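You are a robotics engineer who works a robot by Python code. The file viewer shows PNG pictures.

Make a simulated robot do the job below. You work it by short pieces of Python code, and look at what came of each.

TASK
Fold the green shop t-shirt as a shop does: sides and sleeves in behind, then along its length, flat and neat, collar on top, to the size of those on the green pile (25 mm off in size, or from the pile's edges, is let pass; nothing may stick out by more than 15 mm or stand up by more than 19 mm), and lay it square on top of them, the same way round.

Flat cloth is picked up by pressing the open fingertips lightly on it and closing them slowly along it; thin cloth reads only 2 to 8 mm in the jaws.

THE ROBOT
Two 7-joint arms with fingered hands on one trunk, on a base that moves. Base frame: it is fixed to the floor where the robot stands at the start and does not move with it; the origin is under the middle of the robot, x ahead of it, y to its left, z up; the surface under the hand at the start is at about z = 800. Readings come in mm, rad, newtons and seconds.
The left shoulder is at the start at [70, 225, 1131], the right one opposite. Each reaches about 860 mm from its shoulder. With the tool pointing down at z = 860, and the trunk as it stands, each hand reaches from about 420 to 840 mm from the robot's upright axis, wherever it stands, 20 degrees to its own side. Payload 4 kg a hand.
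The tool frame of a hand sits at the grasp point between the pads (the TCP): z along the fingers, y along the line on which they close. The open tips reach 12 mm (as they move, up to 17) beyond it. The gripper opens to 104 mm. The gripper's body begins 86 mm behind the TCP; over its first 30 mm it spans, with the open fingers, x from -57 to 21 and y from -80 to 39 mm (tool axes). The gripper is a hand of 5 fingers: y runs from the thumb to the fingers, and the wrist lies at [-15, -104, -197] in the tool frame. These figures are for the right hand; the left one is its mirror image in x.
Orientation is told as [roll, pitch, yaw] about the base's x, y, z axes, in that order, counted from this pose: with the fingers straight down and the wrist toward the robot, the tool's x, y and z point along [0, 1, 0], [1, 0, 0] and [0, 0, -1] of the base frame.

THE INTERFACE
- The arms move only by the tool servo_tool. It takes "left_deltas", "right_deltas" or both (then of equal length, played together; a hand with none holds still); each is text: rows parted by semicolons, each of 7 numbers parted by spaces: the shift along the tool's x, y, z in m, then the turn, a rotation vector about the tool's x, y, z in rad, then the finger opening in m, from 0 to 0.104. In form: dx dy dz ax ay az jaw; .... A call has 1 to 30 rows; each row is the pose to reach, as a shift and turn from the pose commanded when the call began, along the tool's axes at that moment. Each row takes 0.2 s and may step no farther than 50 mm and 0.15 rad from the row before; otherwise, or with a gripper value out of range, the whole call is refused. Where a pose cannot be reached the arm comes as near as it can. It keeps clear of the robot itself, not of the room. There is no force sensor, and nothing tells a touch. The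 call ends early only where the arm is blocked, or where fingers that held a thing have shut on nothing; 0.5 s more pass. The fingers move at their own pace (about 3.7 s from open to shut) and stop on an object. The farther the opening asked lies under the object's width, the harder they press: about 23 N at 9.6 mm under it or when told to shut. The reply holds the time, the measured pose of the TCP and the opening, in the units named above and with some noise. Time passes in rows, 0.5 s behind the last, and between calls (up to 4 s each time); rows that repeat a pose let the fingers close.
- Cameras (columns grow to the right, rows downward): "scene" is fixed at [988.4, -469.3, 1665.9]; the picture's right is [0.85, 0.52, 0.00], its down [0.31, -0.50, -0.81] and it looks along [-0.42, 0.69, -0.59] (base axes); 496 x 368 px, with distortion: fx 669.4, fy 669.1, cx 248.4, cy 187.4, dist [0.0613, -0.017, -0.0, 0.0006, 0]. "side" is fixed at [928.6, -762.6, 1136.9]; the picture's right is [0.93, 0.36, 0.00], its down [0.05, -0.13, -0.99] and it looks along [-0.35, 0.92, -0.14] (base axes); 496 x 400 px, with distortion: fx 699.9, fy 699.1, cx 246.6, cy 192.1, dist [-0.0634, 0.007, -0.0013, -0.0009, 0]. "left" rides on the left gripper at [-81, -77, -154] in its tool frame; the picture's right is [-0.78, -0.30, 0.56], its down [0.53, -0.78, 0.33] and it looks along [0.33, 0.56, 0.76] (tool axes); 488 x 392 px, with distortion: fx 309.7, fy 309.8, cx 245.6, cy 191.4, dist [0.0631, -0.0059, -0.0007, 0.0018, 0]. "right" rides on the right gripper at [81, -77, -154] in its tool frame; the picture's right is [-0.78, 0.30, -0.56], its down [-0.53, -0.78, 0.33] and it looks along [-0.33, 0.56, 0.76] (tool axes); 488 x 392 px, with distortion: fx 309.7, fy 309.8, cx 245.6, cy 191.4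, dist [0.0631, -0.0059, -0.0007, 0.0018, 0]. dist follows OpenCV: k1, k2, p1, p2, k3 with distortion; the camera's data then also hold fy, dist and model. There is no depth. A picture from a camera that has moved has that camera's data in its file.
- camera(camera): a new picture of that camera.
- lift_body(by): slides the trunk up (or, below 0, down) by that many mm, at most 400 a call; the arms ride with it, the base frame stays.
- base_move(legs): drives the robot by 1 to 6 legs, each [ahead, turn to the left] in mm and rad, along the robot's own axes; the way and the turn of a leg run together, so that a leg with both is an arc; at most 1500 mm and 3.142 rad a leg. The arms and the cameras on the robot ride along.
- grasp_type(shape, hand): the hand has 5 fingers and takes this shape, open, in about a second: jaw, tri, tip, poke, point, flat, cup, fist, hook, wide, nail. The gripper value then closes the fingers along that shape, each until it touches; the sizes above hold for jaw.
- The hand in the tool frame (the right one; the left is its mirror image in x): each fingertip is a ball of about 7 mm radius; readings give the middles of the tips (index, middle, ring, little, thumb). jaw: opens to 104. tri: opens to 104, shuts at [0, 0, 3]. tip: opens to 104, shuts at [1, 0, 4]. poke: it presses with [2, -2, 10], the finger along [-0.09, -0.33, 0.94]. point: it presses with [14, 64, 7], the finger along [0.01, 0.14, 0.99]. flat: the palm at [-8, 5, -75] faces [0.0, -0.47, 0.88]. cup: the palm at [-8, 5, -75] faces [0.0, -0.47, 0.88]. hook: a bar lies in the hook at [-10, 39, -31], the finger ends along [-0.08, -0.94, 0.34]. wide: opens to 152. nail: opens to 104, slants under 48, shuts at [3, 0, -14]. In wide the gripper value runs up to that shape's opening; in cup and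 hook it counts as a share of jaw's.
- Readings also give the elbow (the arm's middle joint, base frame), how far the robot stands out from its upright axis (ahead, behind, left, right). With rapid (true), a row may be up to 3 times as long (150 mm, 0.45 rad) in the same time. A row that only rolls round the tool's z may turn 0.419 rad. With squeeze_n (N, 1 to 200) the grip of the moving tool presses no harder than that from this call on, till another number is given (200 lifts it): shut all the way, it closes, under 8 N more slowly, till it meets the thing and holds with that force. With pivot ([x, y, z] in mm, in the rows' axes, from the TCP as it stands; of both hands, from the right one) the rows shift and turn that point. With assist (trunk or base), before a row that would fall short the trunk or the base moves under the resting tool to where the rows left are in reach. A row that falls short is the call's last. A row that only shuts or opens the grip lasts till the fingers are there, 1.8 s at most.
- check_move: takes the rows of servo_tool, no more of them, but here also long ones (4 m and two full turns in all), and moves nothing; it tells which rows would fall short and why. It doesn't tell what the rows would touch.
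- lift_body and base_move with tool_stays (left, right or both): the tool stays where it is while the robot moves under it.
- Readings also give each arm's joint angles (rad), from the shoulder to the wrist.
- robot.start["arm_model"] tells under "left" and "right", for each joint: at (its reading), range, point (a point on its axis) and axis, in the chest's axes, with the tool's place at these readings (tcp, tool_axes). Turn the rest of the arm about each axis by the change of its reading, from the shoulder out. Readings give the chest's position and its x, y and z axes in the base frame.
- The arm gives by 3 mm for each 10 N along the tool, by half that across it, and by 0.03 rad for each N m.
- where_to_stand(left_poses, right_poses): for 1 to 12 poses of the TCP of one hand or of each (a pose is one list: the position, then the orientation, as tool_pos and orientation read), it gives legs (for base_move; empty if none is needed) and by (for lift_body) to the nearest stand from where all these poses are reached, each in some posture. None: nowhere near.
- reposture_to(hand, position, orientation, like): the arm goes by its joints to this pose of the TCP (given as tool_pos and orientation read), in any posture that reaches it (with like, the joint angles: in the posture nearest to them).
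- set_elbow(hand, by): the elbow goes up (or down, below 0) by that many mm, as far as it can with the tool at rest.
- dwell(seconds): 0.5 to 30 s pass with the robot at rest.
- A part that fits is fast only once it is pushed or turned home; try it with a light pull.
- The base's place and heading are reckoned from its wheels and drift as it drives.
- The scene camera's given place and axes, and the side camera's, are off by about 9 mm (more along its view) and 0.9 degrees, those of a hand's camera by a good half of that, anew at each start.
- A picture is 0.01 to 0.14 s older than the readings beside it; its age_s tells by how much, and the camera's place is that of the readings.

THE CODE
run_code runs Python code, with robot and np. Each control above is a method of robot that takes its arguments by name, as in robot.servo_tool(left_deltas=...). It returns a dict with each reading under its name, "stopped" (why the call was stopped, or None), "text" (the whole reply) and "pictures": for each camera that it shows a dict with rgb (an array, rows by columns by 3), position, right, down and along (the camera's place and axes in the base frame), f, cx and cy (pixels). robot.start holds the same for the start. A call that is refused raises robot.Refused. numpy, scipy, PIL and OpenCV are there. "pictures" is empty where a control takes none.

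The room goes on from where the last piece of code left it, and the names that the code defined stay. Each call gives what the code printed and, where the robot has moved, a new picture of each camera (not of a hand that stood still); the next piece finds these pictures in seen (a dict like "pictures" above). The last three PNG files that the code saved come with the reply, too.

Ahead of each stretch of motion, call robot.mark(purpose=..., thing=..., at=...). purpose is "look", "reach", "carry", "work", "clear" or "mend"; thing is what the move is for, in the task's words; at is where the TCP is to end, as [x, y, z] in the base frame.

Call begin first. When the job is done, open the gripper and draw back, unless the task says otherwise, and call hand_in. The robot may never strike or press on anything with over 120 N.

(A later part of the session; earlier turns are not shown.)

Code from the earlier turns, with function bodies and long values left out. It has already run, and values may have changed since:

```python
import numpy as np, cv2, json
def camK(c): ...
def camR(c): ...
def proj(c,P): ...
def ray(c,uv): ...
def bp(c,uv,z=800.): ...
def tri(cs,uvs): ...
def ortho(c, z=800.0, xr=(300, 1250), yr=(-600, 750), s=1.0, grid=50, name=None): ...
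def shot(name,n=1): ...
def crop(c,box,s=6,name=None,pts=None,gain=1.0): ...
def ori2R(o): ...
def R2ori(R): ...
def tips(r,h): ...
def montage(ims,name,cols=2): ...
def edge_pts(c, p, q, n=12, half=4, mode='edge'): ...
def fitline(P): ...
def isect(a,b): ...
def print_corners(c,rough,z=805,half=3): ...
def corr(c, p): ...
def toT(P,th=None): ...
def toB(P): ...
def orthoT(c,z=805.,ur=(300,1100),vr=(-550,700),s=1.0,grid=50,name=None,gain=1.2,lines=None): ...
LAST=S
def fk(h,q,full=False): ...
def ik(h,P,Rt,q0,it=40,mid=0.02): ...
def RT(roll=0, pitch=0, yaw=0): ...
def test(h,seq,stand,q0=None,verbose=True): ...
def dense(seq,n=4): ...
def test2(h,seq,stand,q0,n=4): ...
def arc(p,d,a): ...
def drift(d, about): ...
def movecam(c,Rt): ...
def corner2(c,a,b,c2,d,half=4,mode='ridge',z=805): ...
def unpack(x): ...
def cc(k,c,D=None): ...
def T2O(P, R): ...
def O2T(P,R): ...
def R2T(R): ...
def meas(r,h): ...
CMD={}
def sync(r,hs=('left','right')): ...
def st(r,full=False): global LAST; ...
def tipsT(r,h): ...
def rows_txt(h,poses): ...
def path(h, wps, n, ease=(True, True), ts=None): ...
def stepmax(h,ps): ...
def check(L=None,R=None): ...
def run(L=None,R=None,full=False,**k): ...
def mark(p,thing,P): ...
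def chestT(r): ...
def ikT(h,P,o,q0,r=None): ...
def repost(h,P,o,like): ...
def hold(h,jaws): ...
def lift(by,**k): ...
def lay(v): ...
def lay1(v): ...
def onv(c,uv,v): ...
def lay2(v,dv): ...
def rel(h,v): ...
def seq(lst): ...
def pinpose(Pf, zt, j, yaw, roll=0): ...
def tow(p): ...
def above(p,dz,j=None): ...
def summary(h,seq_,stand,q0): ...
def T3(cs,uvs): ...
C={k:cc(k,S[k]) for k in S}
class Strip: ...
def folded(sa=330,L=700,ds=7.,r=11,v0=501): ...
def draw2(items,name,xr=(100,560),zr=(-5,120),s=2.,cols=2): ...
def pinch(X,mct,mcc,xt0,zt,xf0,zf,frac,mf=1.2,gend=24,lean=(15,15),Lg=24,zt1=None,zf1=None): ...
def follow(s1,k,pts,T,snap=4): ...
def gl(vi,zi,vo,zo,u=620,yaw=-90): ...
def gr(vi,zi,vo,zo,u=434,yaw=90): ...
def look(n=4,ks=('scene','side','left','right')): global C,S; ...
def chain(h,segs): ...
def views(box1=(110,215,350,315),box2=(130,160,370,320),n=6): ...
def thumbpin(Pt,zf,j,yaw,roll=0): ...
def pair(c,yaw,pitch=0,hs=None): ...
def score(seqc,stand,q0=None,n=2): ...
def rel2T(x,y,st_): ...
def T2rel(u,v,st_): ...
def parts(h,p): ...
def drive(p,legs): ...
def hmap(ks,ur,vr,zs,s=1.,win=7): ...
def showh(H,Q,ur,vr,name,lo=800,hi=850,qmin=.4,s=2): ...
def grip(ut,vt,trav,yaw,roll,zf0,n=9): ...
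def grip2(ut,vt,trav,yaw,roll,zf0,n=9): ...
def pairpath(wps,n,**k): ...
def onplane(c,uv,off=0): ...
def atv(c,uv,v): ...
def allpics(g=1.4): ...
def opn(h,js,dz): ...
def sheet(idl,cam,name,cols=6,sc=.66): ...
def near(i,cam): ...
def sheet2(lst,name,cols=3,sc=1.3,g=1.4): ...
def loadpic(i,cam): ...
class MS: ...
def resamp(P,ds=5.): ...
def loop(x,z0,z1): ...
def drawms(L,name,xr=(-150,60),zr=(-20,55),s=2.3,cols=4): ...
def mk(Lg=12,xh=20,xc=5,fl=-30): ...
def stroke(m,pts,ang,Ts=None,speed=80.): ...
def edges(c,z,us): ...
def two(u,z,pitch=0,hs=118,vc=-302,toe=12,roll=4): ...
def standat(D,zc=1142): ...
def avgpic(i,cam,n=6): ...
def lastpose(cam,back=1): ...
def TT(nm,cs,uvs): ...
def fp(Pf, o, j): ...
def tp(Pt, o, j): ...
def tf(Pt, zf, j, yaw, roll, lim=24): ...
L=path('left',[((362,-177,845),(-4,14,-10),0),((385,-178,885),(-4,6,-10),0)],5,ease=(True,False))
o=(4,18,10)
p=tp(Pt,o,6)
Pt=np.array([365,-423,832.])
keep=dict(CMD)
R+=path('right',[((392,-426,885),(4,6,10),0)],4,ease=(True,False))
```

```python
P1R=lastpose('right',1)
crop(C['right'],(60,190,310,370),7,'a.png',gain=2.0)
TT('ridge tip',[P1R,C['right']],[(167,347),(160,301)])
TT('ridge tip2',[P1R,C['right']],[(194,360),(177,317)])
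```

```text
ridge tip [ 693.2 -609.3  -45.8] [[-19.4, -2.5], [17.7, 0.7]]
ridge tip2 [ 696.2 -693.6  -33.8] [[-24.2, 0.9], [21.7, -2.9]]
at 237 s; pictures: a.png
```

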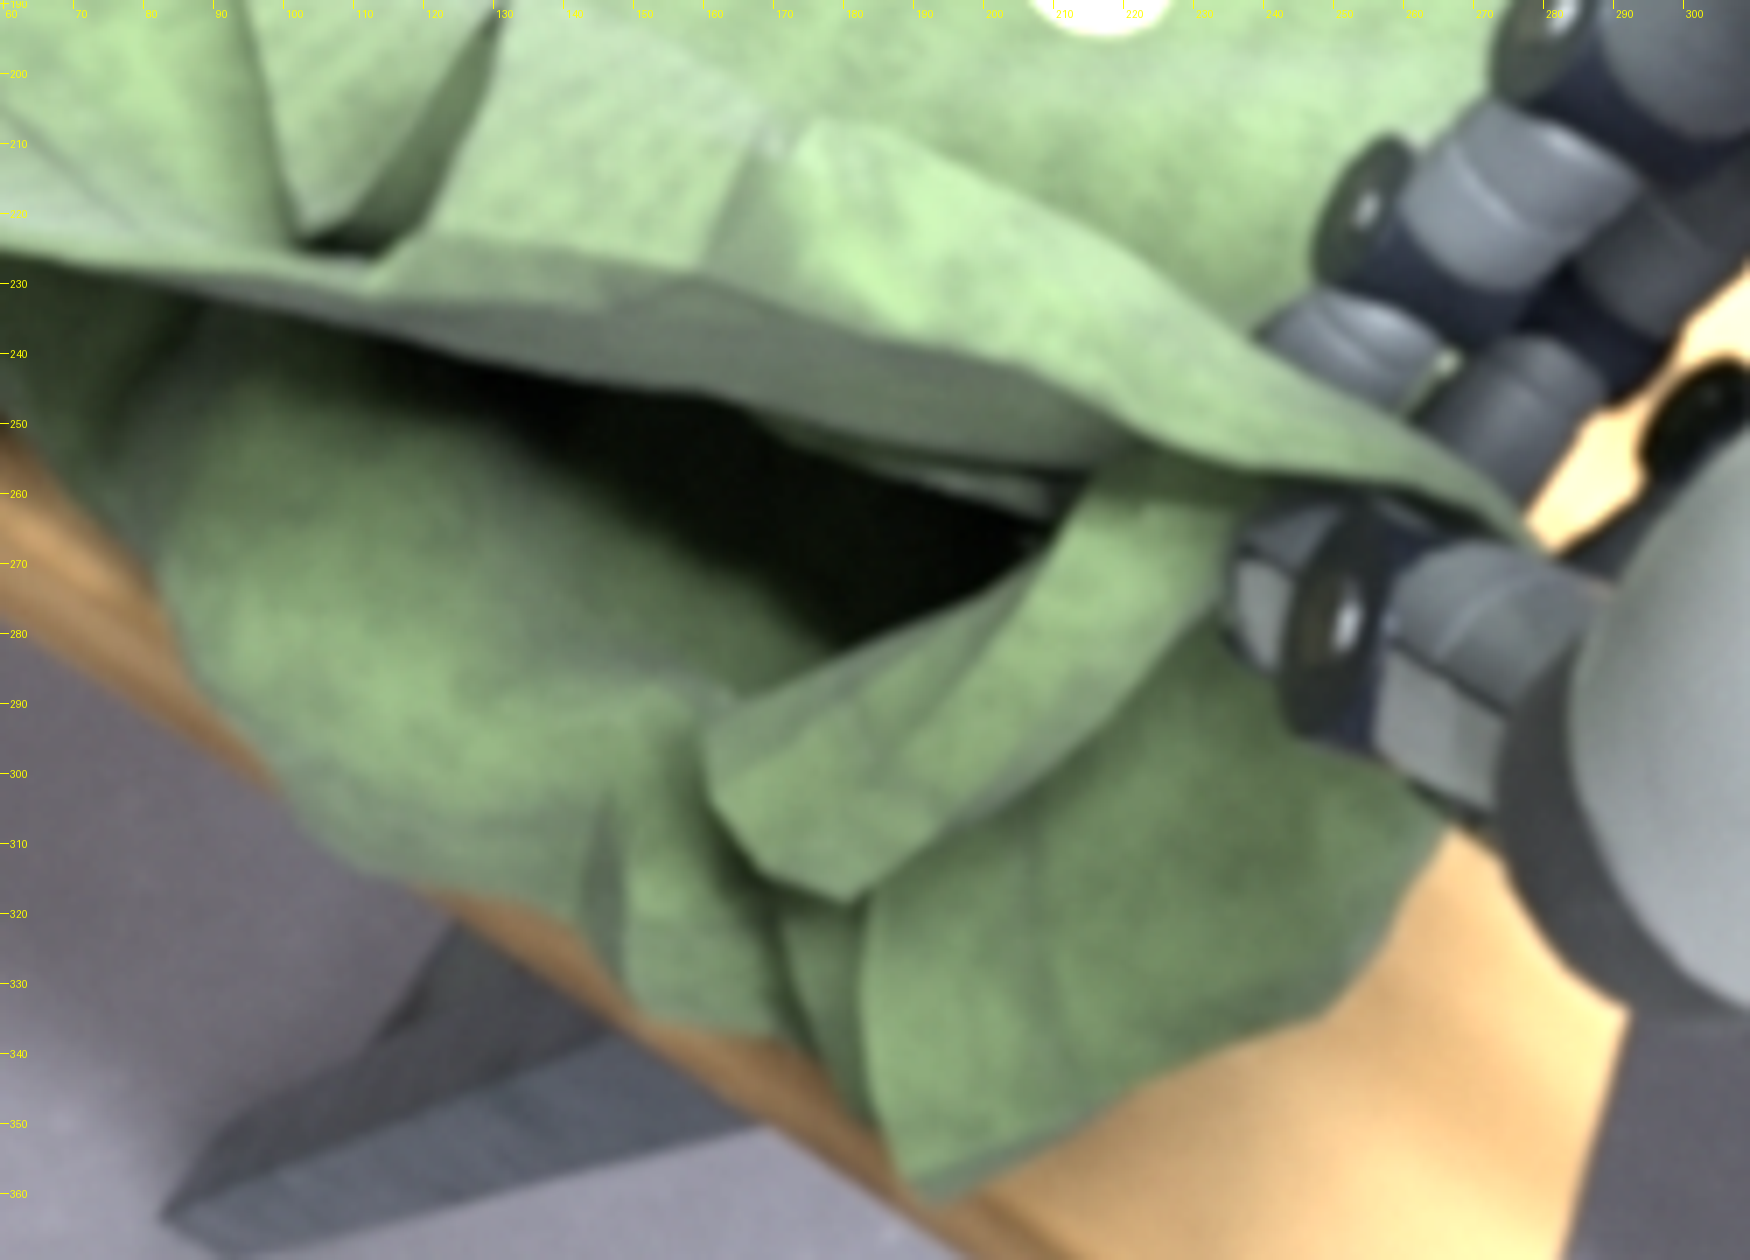

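```python
def atz(c,uv,z):
    o=toT(np.array(c['position'],float)); d=toT(ray(c,[uv])[0]); return (o+d*(z-o[2])/d[2]).round()
P1R=lastpose('right',1); print(toT(P1R['position']),toT(C['right']['position']))
for z in (810,825,840,855,870):
    print(z,'before',atz(P1R,(194,360),z),atz(P1R,(215,295),z),'now',atz(C['right'],(179,318),z),atz(C['right'],(222,262),z))
montage([crop(P1R,(60,190,310,392),3,gain=2.0),crop(C['right'],(60,190,310,392),3,gain=2.0)],'a.png',2)
```

```text
[ 549.684 -374.654 1038.331] [ 294.579 -367.814 1028.889]
810 before [ 590. -456.  810.] [ 633. -444.  810.] now [ 367. -424.  810.] [ 422. -432.  810.]
825 before [ 588. -451.  825.] [ 627. -439.  825.] now [ 362. -420.  825.] [ 413. -427.  825.]
840 before [ 585. -446.  840.] [ 622. -435.  840.] now [ 357. -416.  840.] [ 405. -423.  840.]
855 before [ 582. -440.  855.] [ 617. -430.  855.] now [ 352. -412.  855.] [ 396. -419.  855.]
870 before [ 580. -435.  870.] [ 611. -425.  870.] now [ 348. -408.  870.] [ 387. -414.  870.]
at 237 s; pictures: a.png
```

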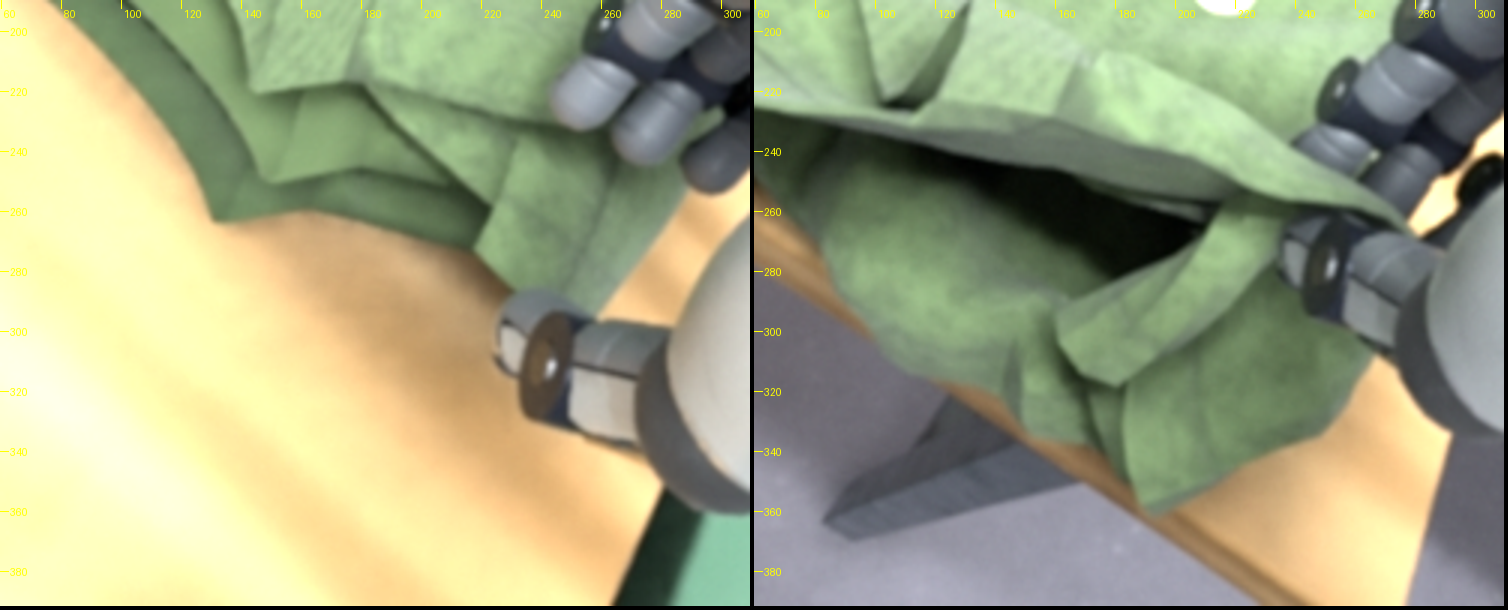

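```python
HIST=[]
_look=look
def look(n=4,ks=('scene','side','left','right')):
    _look(n,ks); HIST.append(dict(C))
HIST.append(dict(C))
def campose(h,P,o):
    P0,R0_=meas(LAST,h); c=C[h]; Rr=RT(*o)@R0_.T; d=dict(c)
    d['position']=toB(np.array(P)+Rr@(toT(np.array(c['position']))-P0))
    for k in('right','down','along'): d[k]=toB(Rr@toT(np.array(c[k])))
    return d
c0=campose('right',(382.5,-420.2,840.4),(4,17.9,10))
for z in (810,825,840,855,870):
    print(z,'before',atz(c0,(194,360),z),atz(c0,(167,347),z),'now',atz(C['right'],(179,318),z),atz(C['right'],(160,301),z))
TT('tip',[c0,C['right']],[(194,360),(179,318)]); TT('tip',[c0,C['right']],[(167,347),(160,301)])
```

```text
810 before [ 333. -421.  810.] [ 331. -405.  810.] now [ 367. -424.  810.] [ 369. -406.  810.]
825 before [ 325. -415.  825.] [ 323. -402.  825.] now [ 362. -420.  825.] [ 364. -403.  825.]
840 before [ 318. -410.  840.] [ 316. -398.  840.] now [ 357. -416.  840.] [ 359. -401.  840.]
855 before [ 311. -405.  855.] [ 309. -394.  855.] now [ 352. -412.  855.] [ 354. -398.  855.]
870 before [ 303. -400.  870.] [ 302. -391.  870.] now [ 348. -408.  870.] [ 349. -396.  870.]
tip [ 423.7 -476.   630.5] [[-3.5, -6.5], [2.6, 5.6]]
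tip [ 443.4 -453.8  581.1] [[-3.5, -6.7], [2.8, 5.8]]
at 237 s; pictures: none, as the robot has not moved
```

```python
mark('mend','green t-shirt: take the right shoulder nearer the collar',(365,-390,845))
o=(4,18,10); Pt=np.array([362,-424,828.])
R=path('right',[(tp(Pt,o,5)[0],o,0)],5)+[tp(Pt,o,j) for j in (11,17,22)]
keep=dict(CMD); CMD['right']=list(R[-1])
R+=path('right',[(tp((352,-420,848),o,32)[0],o,32),(tp((326,-392,856),o,42)[0],o,42)],6); CMD.update(keep)
check(None,R); r=run(None,R,True)
look(4,('right','left'))
montage([crop(C['left'],(100,60,488,392),2,gain=1.8),crop(C['right'],(0,60,388,392),2,gain=1.8)],'a.png',2)
crop(C['right'],(100,160,340,370),6,'b.png',gain=2.0)
print(tipsT(r,'right').round())
```

```text
right 14 rows, max step 18.6 mm 0.070 rad
every row is in reach
right fingertips at the last pose, as now bent (base frame): [[422.0, -312.0, 867.0], [429.0, -328.0, 866.0], [429.0, -346.0, 866.0], [432.0, -362.0, 878.0], [409.0, -324.0, 863.0]]
t 240.6 stopped None chest [ -59.5 -168.  1141.7] hd -6.9
  left [ 385.1 -178.2  885.1] [-4.1  5.9 -9.9] gap 6.3 meas-cmd [ 0.1 -0.2  0.1] q [ 1.42  0.58 -1.7   2.3   0.58 -1.55  1.75]
    tips [[-7.3, 10.9, 3.7], [11.5, 8.1, 2.4], [27.1, 5.1, 0.8], [42.4, 6.7, -11.6], [-2.3, -1.7, 0.0]]
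  right [ 352.3 -387.7  867.9] [ 3.9 17.9 10. ] gap 41.4 meas-cmd [ 0.4 -0.   0.4] q [ 0.76  1.2  -1.23  2.46  0.23 -0.97  1.23]
    tips [[5.8, 28.5, 4.3], [-10.7, 27.9, 4.1], [-27.5, 29.3, 0.8], [-43.0, 29.9, -11.8], [0.3, -27.7, 2.9]]
[[ 379. -377.  873.]
 [ 382. -393.  872.]
 [ 385. -410.  874.]
 [ 385. -426.  886.]
 [ 327. -392.  857.]]
at 241 s; pictures: scene, right, side, a.png, b.png
```

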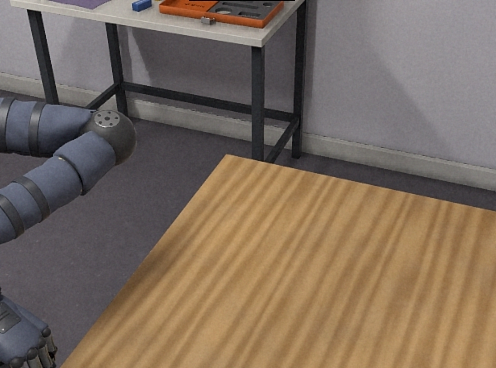

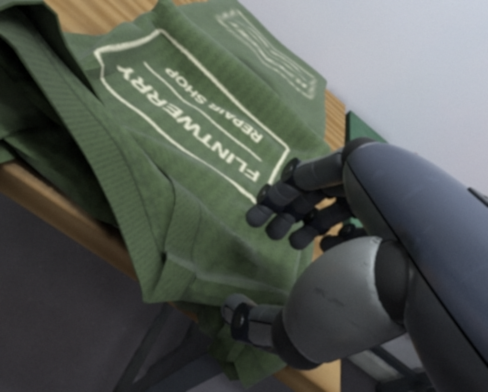

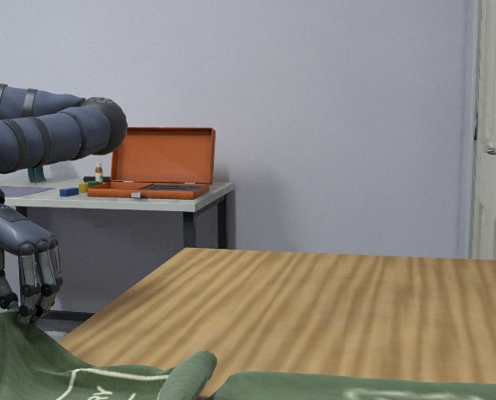

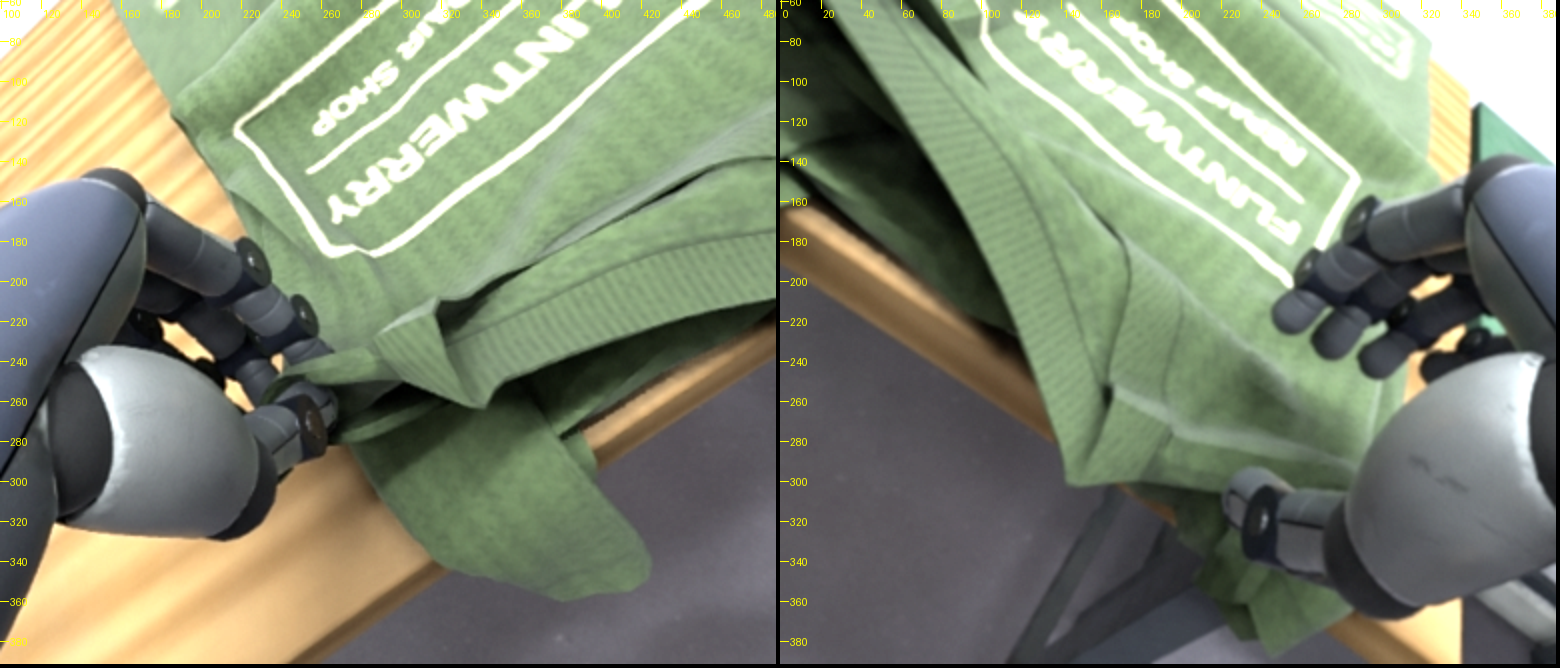

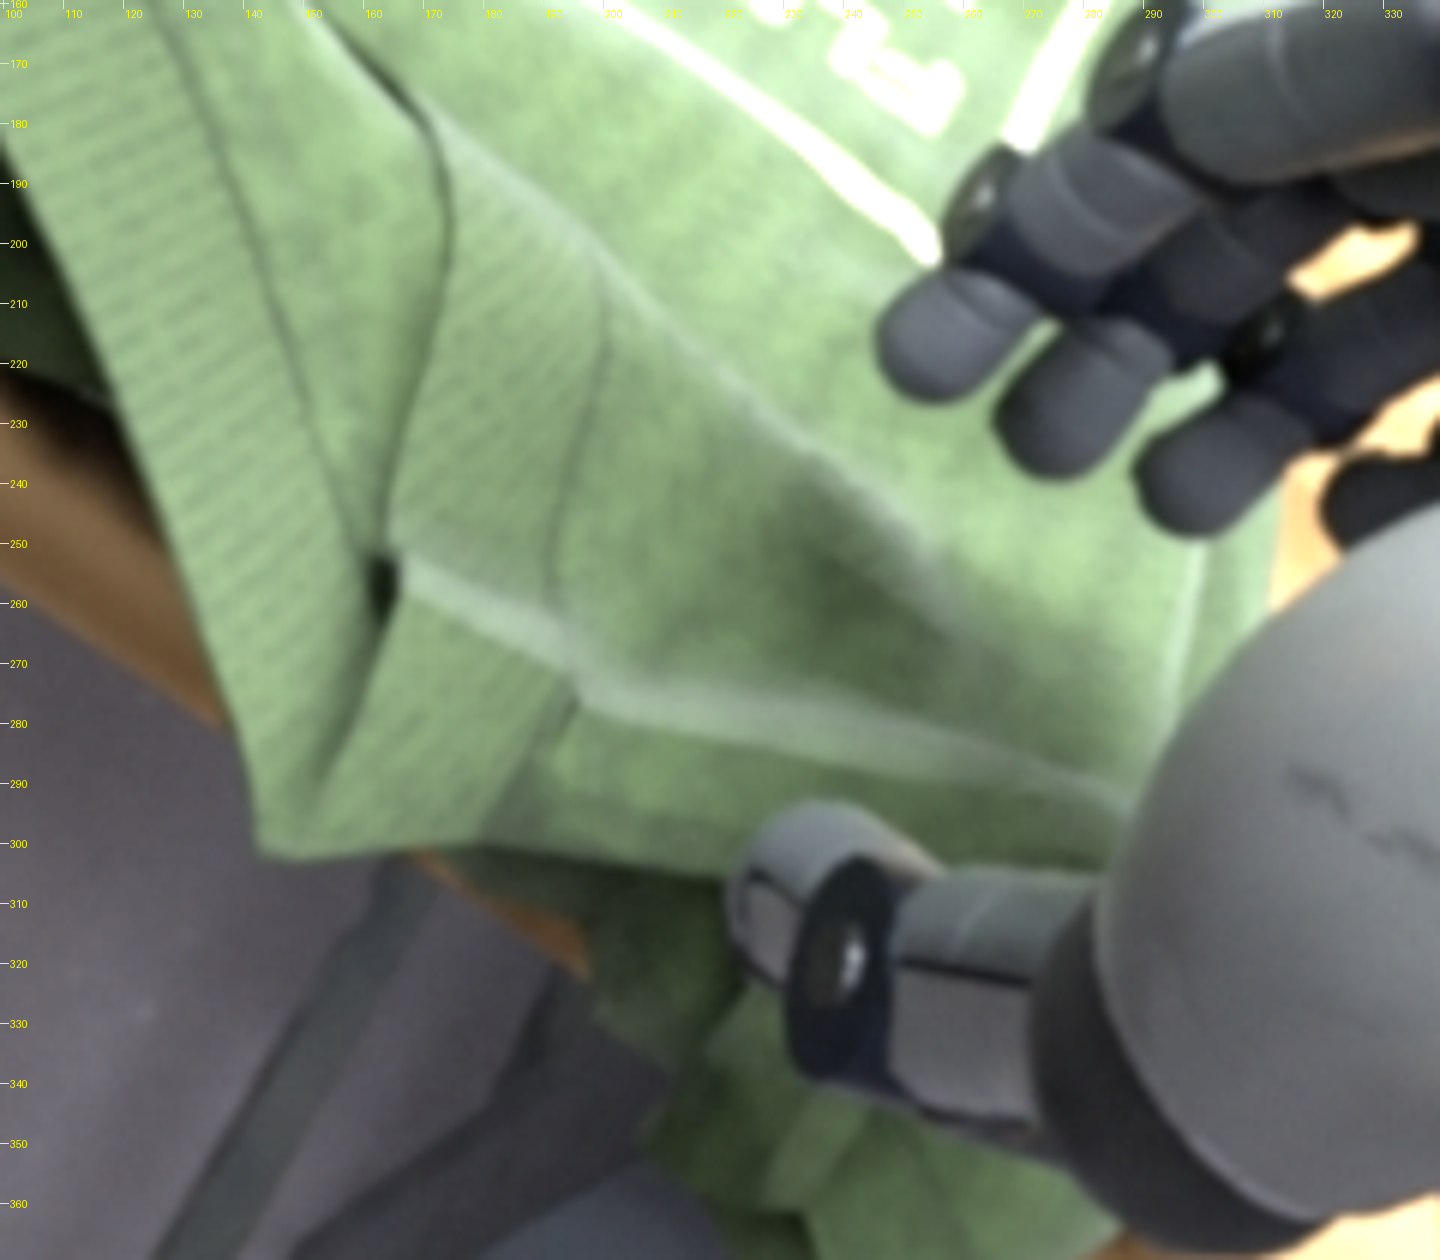

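```python
TT('neck',[c0,C['right']],[(85,284),(144,302)]); TT('junction',[c0,C['right']],[(137,281),(180,300)])
for z in (815,825,835,845): print(z,atz(C['right'],(144,302),z),atz(C['right'],(180,300),z),atz(C['right'],(220,306),z),'| c0',atz(c0,(85,284),z),atz(c0,(137,281),z),'hem',atz(C['right'],(222,322),z),atz(C['right'],(208,346),z),atz(C['right'],(197,314),z))
```

```text
neck [ 339.8 -355.6  792.2] [[-3.0, 5.7], [2.0, -4.6]]
junction [ 354.7 -376.1  794.7] [[-3.4, 6.0], [2.4, -4.9]]
815 [ 324. -354.  815.] [ 338. -372.  815.] [ 351. -398.  815.] | c0 [ 332. -356.  815.] [ 347. -375.  815.] hem [ 342. -404.  815.] [ 324. -401.  815.] [ 337. -386.  815.]
825 [ 319. -353.  825.] [ 332. -370.  825.] [ 344. -395.  825.] | c0 [ 327. -357.  825.] [ 341. -374.  825.] hem [ 336. -400.  825.] [ 318. -397.  825.] [ 330. -383.  825.]
835 [ 313. -352.  835.] [ 325. -368.  835.] [ 337. -391.  835.] | c0 [ 322. -358.  835.] [ 335. -374.  835.] hem [ 329. -396.  835.] [ 313. -393.  835.] [ 324. -380.  835.]
845 [ 308. -350.  845.] [ 319. -366.  845.] [ 330. -387.  845.] | c0 [ 317. -359.  845.] [ 329. -373.  845.] hem [ 323. -392.  845.] [ 307. -389.  845.] [ 318. -377.  845.]
at 241 s; pictures: none, as the robot has not moved
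```

```python
def two_pt(Pt,du,zf,yaw,roll):   # thumb tip at Pt, fingertips du ahead (along yaw) at height zf
    d=np.hypot(du,zf-Pt[2]); th=np.degrees(np.arctan2(zf-Pt[2]+1.4,du)); return tp(Pt,(roll,th,yaw),max(d-15,0))
p=two_pt((317,-372,803),56,824,10,4)
R=path('right',[above(two_pt((314,-374,835),55,855,10,4),0),above(p,0)],6)
for ut,zt,uf,zf in ((323,803,373,824),(329,805,373,824),(334,809,373,824),(338,815,372,826),(341,820,370,829),(343,824,367,832),(345,827,364,833)):
    R.append(two_pt((ut,-372+(ut-317)*.17,zt),uf-ut,zf,10,4))
R+=[(R[-1][0],R[-1][1],0.)]*2
print([(round(float(R2T(x[1])[1])),round(x[2])) for x in R]); check(None,R)
```

```text
[(19, 42), (20, 43), (21, 43), (22, 44), (22, 45), (22, 45), (24, 39), (25, 33), (23, 27), (20, 21), (20, 15), (21, 10), (21, 5), (21, 0), (21, 0)]
right 15 rows, max step 14.3 mm 0.048 rad
every row is in reach
right fingertips at the last pose, as now bent (base frame): [[437.0, -285.0, 840.0], [443.0, -301.0, 839.0], [449.0, -317.0, 842.0], [452.0, -333.0, 853.0], [390.0, -308.0, 820.0]]
at 241 s; pictures: scene, side
```

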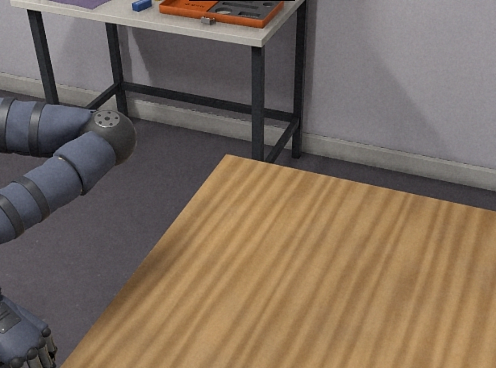

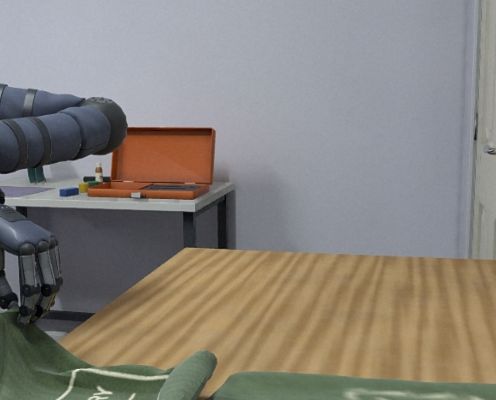

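```python
r=run(None,R,True)
look(4,('right','left'))
crop(C['right'],(100,160,340,370),6,'b.png',gain=2.0)
```

```text
t 244.4 stopped None chest [ -59.5 -168.1 1142.6] hd -6.9
  left [ 385.  -178.3  885. ] [-4.1  5.9 -9.9] gap 6.3 meas-cmd [ 0.  -0.3 -0. ] q [ 1.42  0.58 -1.7   2.3   0.58 -1.55  1.75]
    tips [[-7.3, 10.9, 3.7], [11.5, 8.1, 2.4], [27.1, 5.1, 0.8], [42.4, 6.7, -11.6], [-2.3, -1.7, 0.0]]
  right [ 353.7 -366.1  833.5] [ 3.9 21.4 10.2] gap 4.1 meas-cmd [ 0.5 -0.1  0.3] q [ 0.65  1.1  -1.28  2.4  -0.04 -0.96  1.32]
    tips [[5.7, 7.7, 4.0], [-11.5, 6.3, 2.7], [-28.7, 3.2, -0.4], [-41.7, 5.2, -12.5], [-0.7, -5.5, 1.1]]
at 245 s; pictures: scene, right, side, b.png
```

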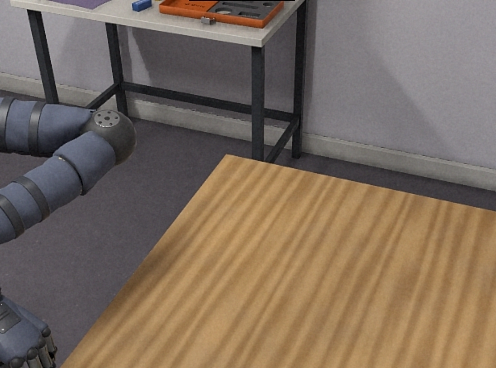

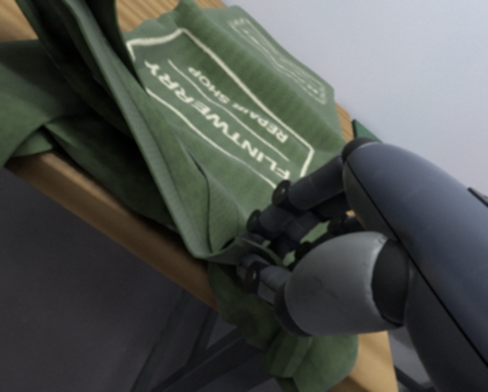

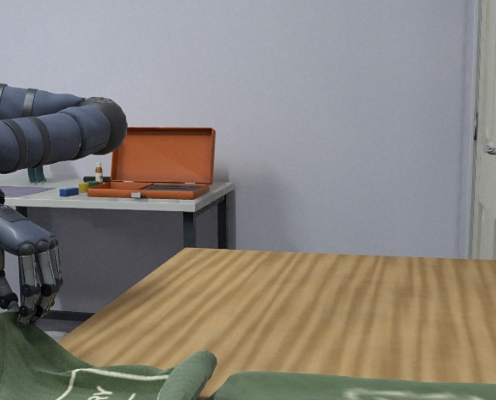

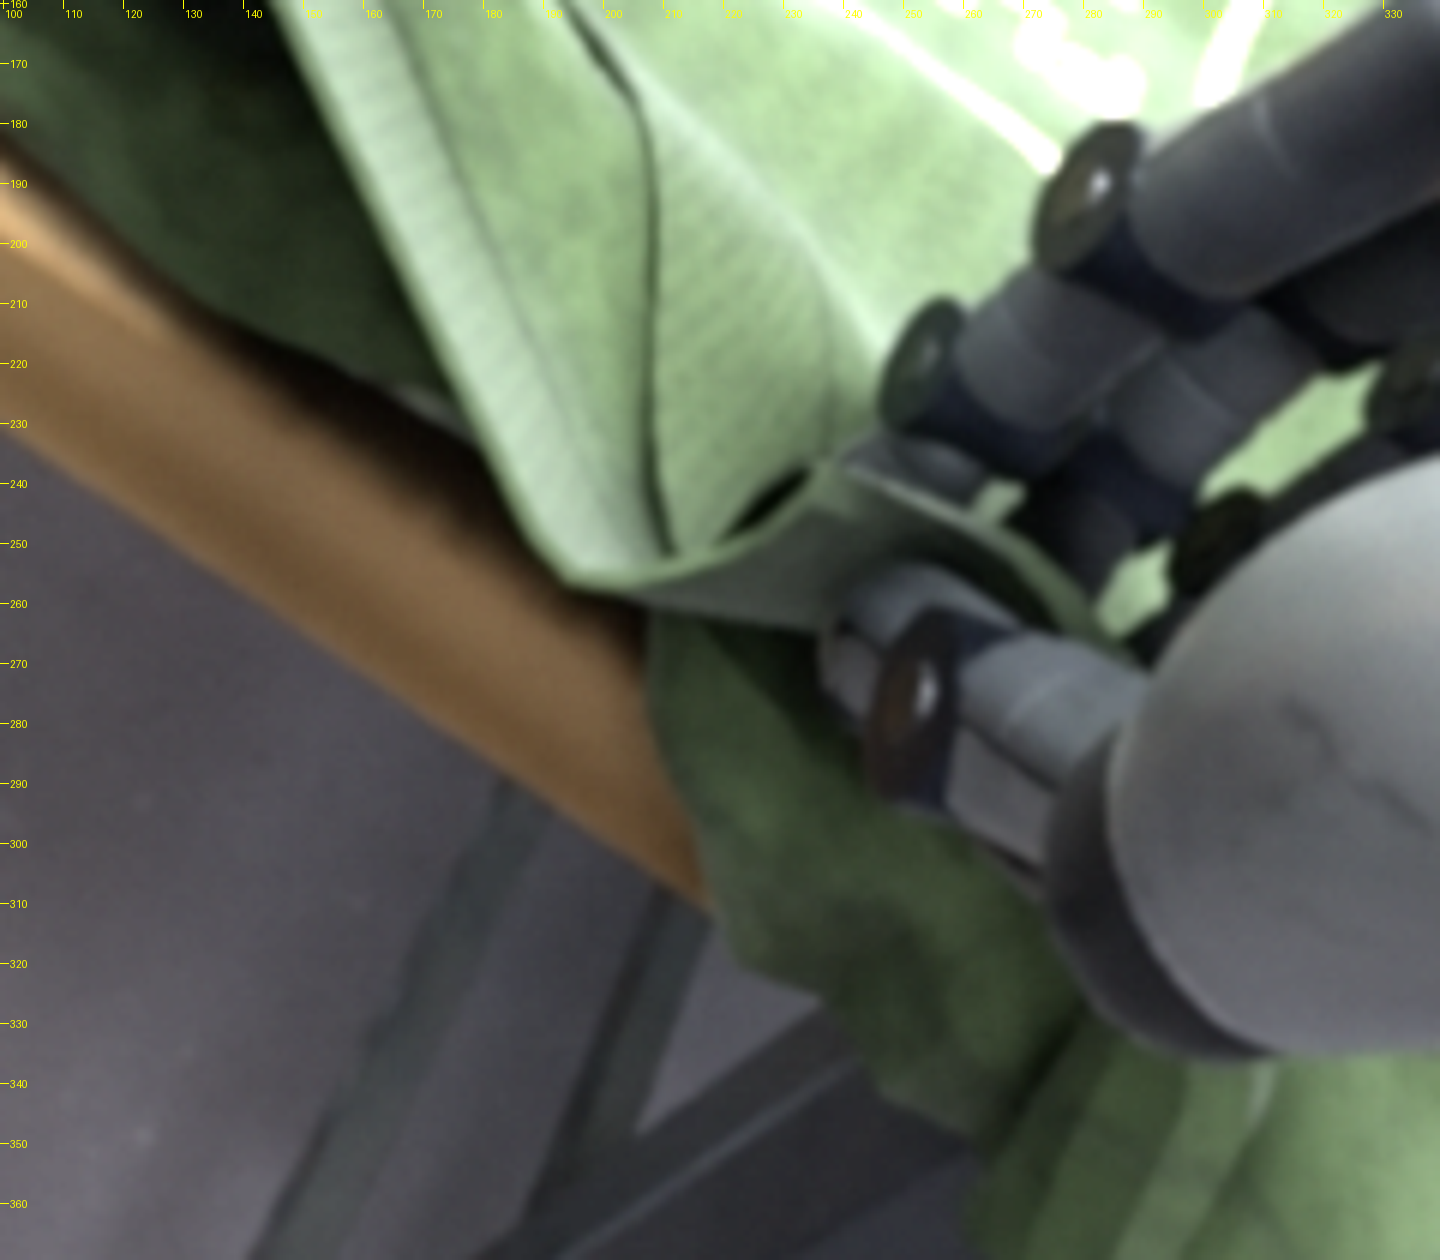

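```python
mark('mend','green t-shirt: open the upper half onto the pile',(965,-285,860))
L=path('left',[((400,-176,905),(-4,4,-10),0),((480,-168,945),(-4,0,-10),0)],8); R=path('right',[((392,-372,900),(4,8,10),0),((488,-367,950),(4,0,10),0)],8)
check(L,R); r=run(L,R)
look(3)
montage([crop(C['left'],(0,0,488,392),2,gain=1.6),crop(C['right'],(0,0,488,392),2,gain=1.6)],'a.png',2)
```

```text
left 8 rows, max step 23.4 mm 0.022 rad
right 8 rows, max step 36.8 mm 0.080 rad
every row is in reach
left fingertips at the last pose, as now bent (base frame): [[517.0, -91.0, 942.0], [514.0, -73.0, 941.0], [511.0, -57.0, 942.0], [513.0, -41.0, 954.0], [504.0, -86.0, 945.0]]
right fingertips at the last pose, as now bent (base frame): [[552.0, -270.0, 947.0], [556.0, -287.0, 946.0], [559.0, -304.0, 948.0], [566.0, -317.0, 959.0], [542.0, -280.0, 949.0]]
t 246.6 stopped None chest [ -59.5 -168.1 1141.8] hd -6.9
  left [ 480.4 -167.9  945.5] [-4.1  0.1 -9.9] gap 6.3 meas-cmd [0.4 0.1 0.5] q [ 1.55  0.62 -1.55  1.99  0.94 -1.38  1.4 ]
  right [ 488.2 -367.   950.3] [ 4.  -0.  10.1] gap 0.4 meas-cmd [0.2 0.  0.3] q [ 1.26  0.76 -1.16  1.88  1.02 -1.3   0.78]
at 247 s; pictures: scene, right, left, side, a.png
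```

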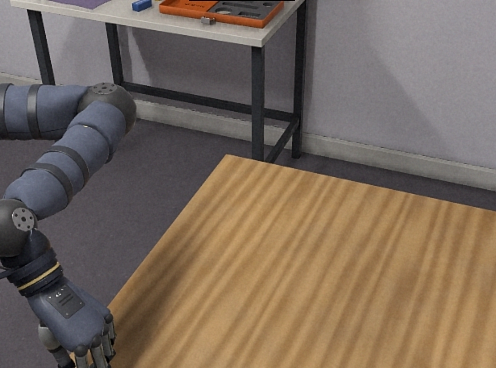

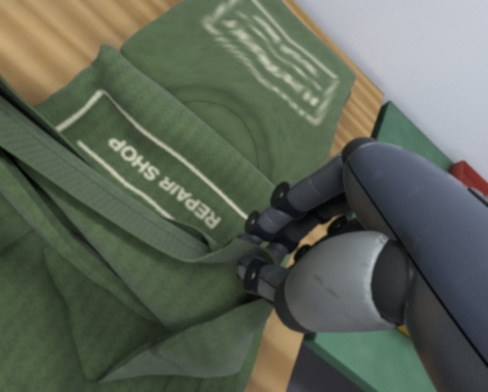

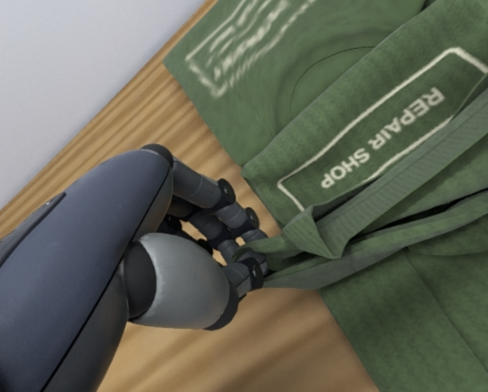

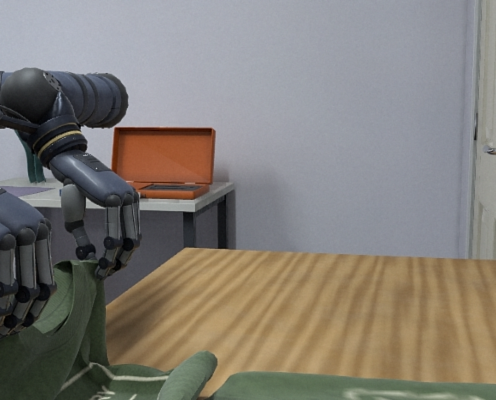

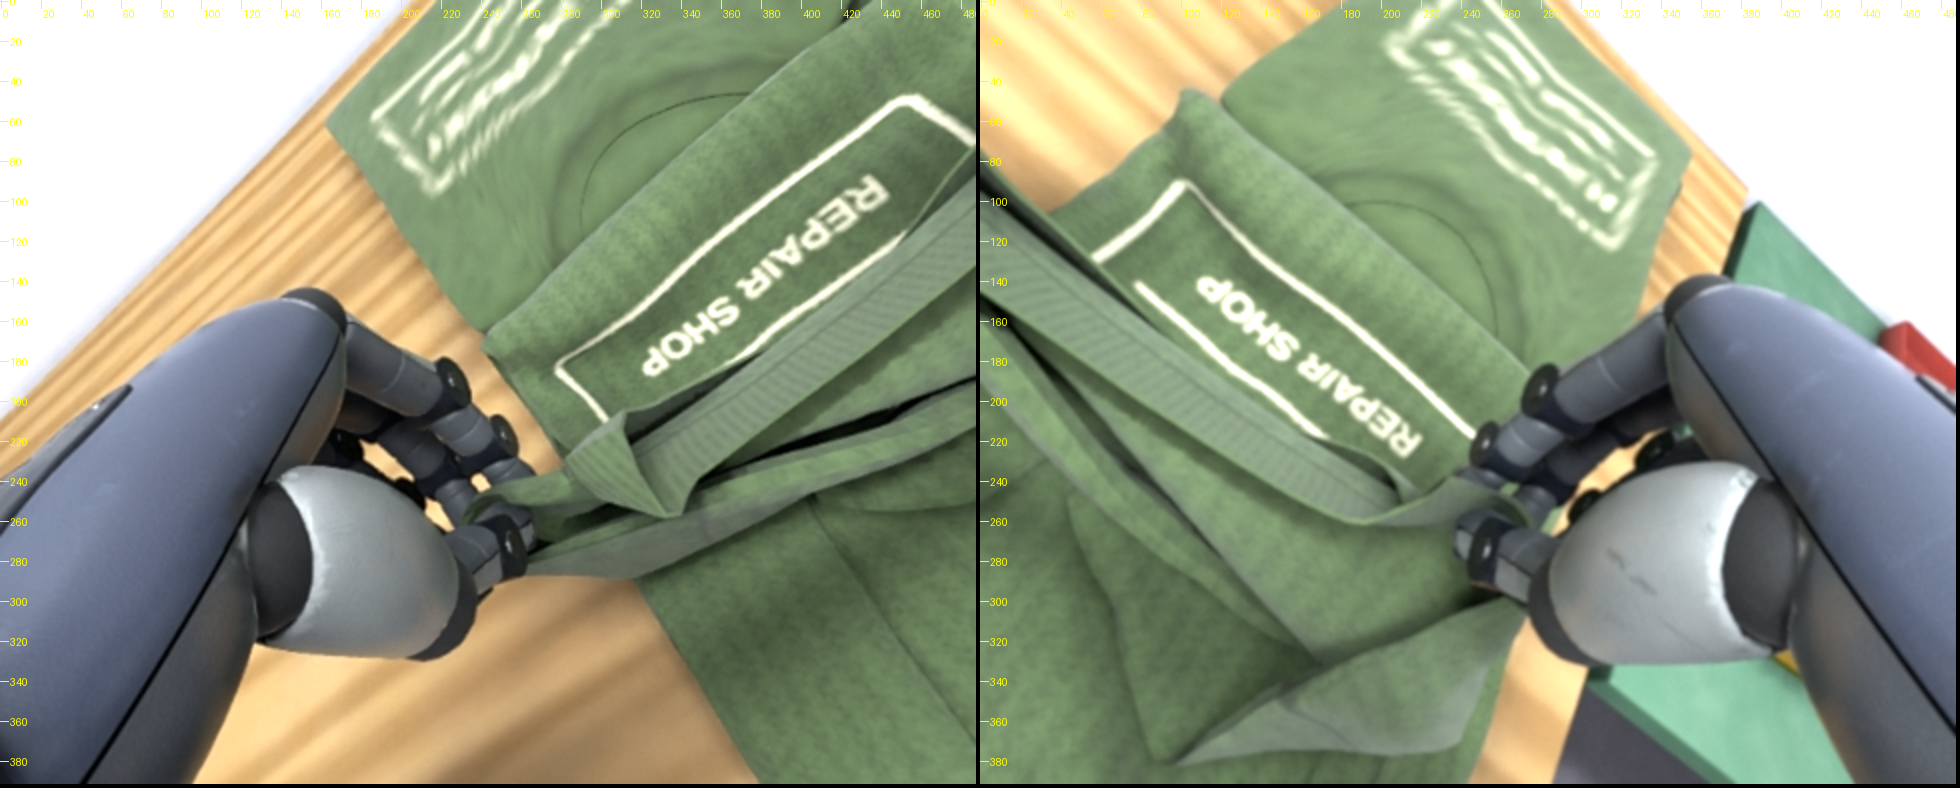

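```python
r=robot.base_move(legs=[[255,0]]); sync(r); st(r,True); print(r['stopped'])
look(3)
montage([crop(C['left'],(0,0,488,392),2,gain=1.6),crop(C['right'],(0,0,488,392),2,gain=1.6)],'a.png',2)
crop(C['side'],(0,200,496,400),3,'b.png',gain=1.6)
```

```text
t 248.5 stopped None chest [ 200.5 -201.7 1141.8] hd -6.6
  left [ 739.6 -200.9  943. ] [-4.1 -0.2 -9.8] gap 6.3 meas-cmd [0. 0. 0.] q [ 1.55  0.62 -1.55  1.99  0.94 -1.38  1.4 ]
    tips [[-7.3, 10.9, 3.7], [11.5, 8.1, 2.4], [27.1, 5.1, 0.8], [42.4, 6.7, -11.6], [-2.3, -1.7, 0.0]]
  right [ 747.7 -399.5  947.9] [ 4.1 -0.2 10.2] gap 0.4 meas-cmd [0. 0. 0.] q [ 1.26  0.76 -1.16  1.88  1.02 -1.3   0.78]
    tips [[5.1, 7.9, 4.8], [-10.6, 4.9, 3.8], [-28.5, 1.0, 0.0], [-43.8, 2.9, -12.3], [-0.1, -5.0, 2.2]]
None
at 249 s; pictures: scene, right, left, side, a.png, b.png
```

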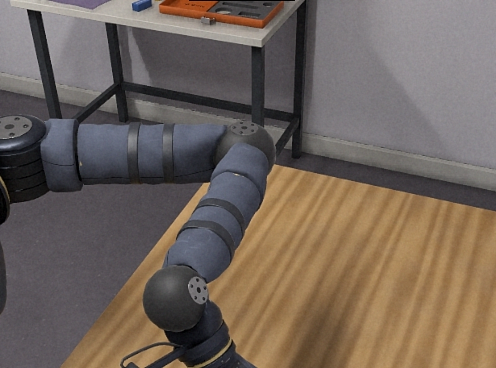

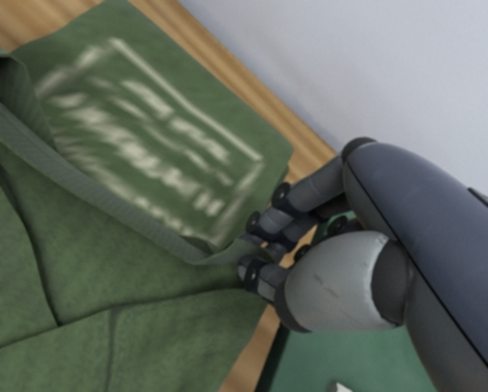

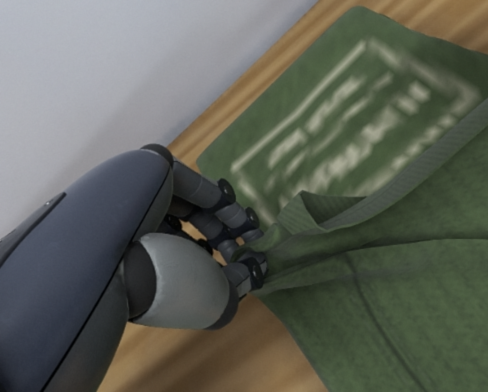

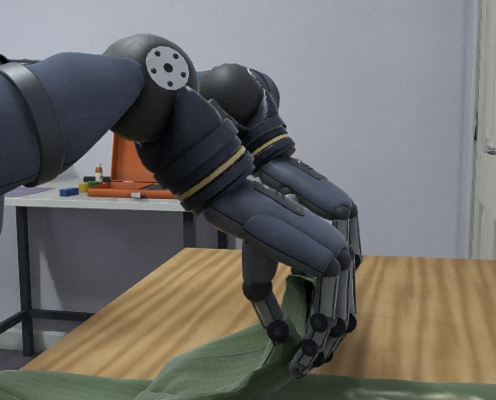

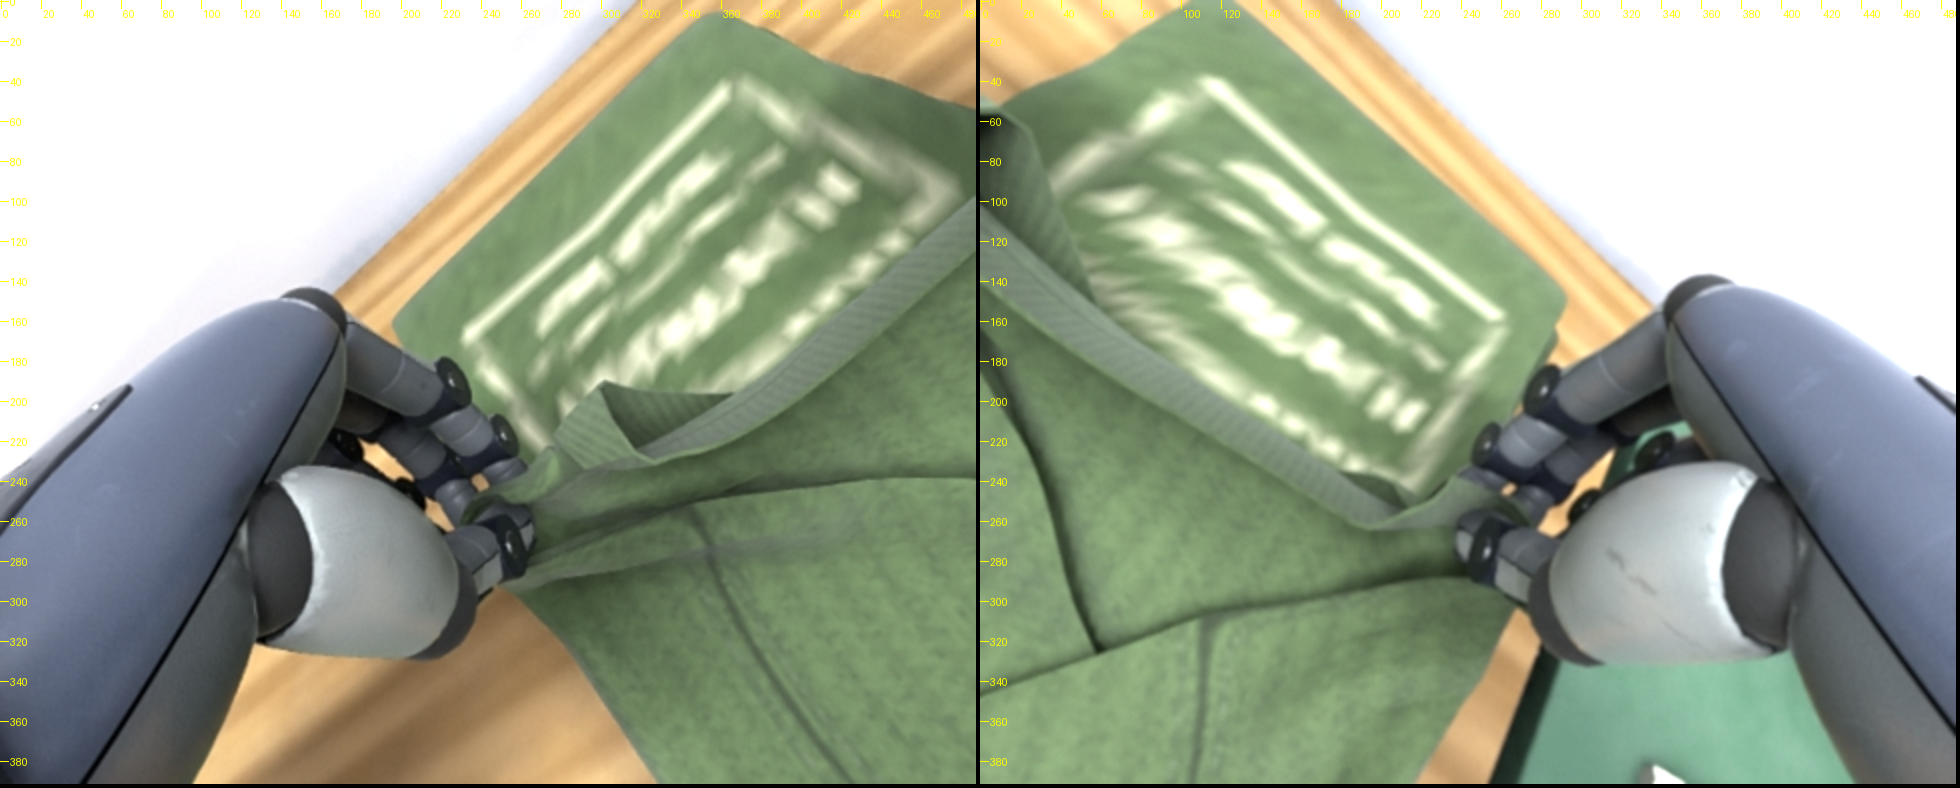

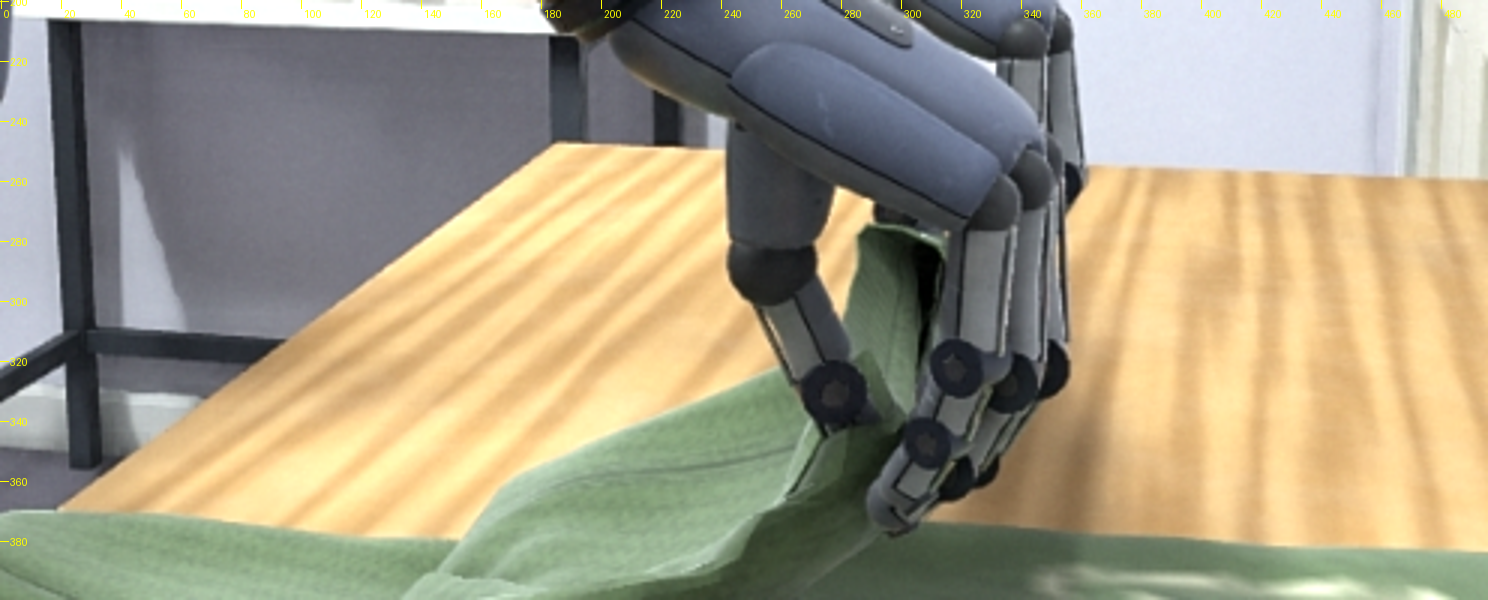

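```python
look(8,('left','right')); CF=dict(C)
TT('print FL',[C['left'],C['right']],[(231.5,168),(113,40)]); TT('print FR',[C['left'],C['right']],[(366,42),(260,158)])
H,Q=hmap(['left','right'],(780,990),(-450,-140),np.arange(815,860,1.0),win=8); showh(H,Q,(780,990),(-450,-140),'b.png',820,845,s=3)
montage([orthoT(C[k],830,(740,1010),(-490,-110),2.6,10,gain=1.5) for k in('left','right')],'a.png',2)
```

```text
print FL [ 903.1 -194.9  837.1] [[0.5, 0.5], [0.4, -0.7]]
print FR [ 905.7 -390.1  846.4] [[-0.7, -0.8], [-0.6, 0.7]]
at 249 s; pictures: b.png, a.png
```

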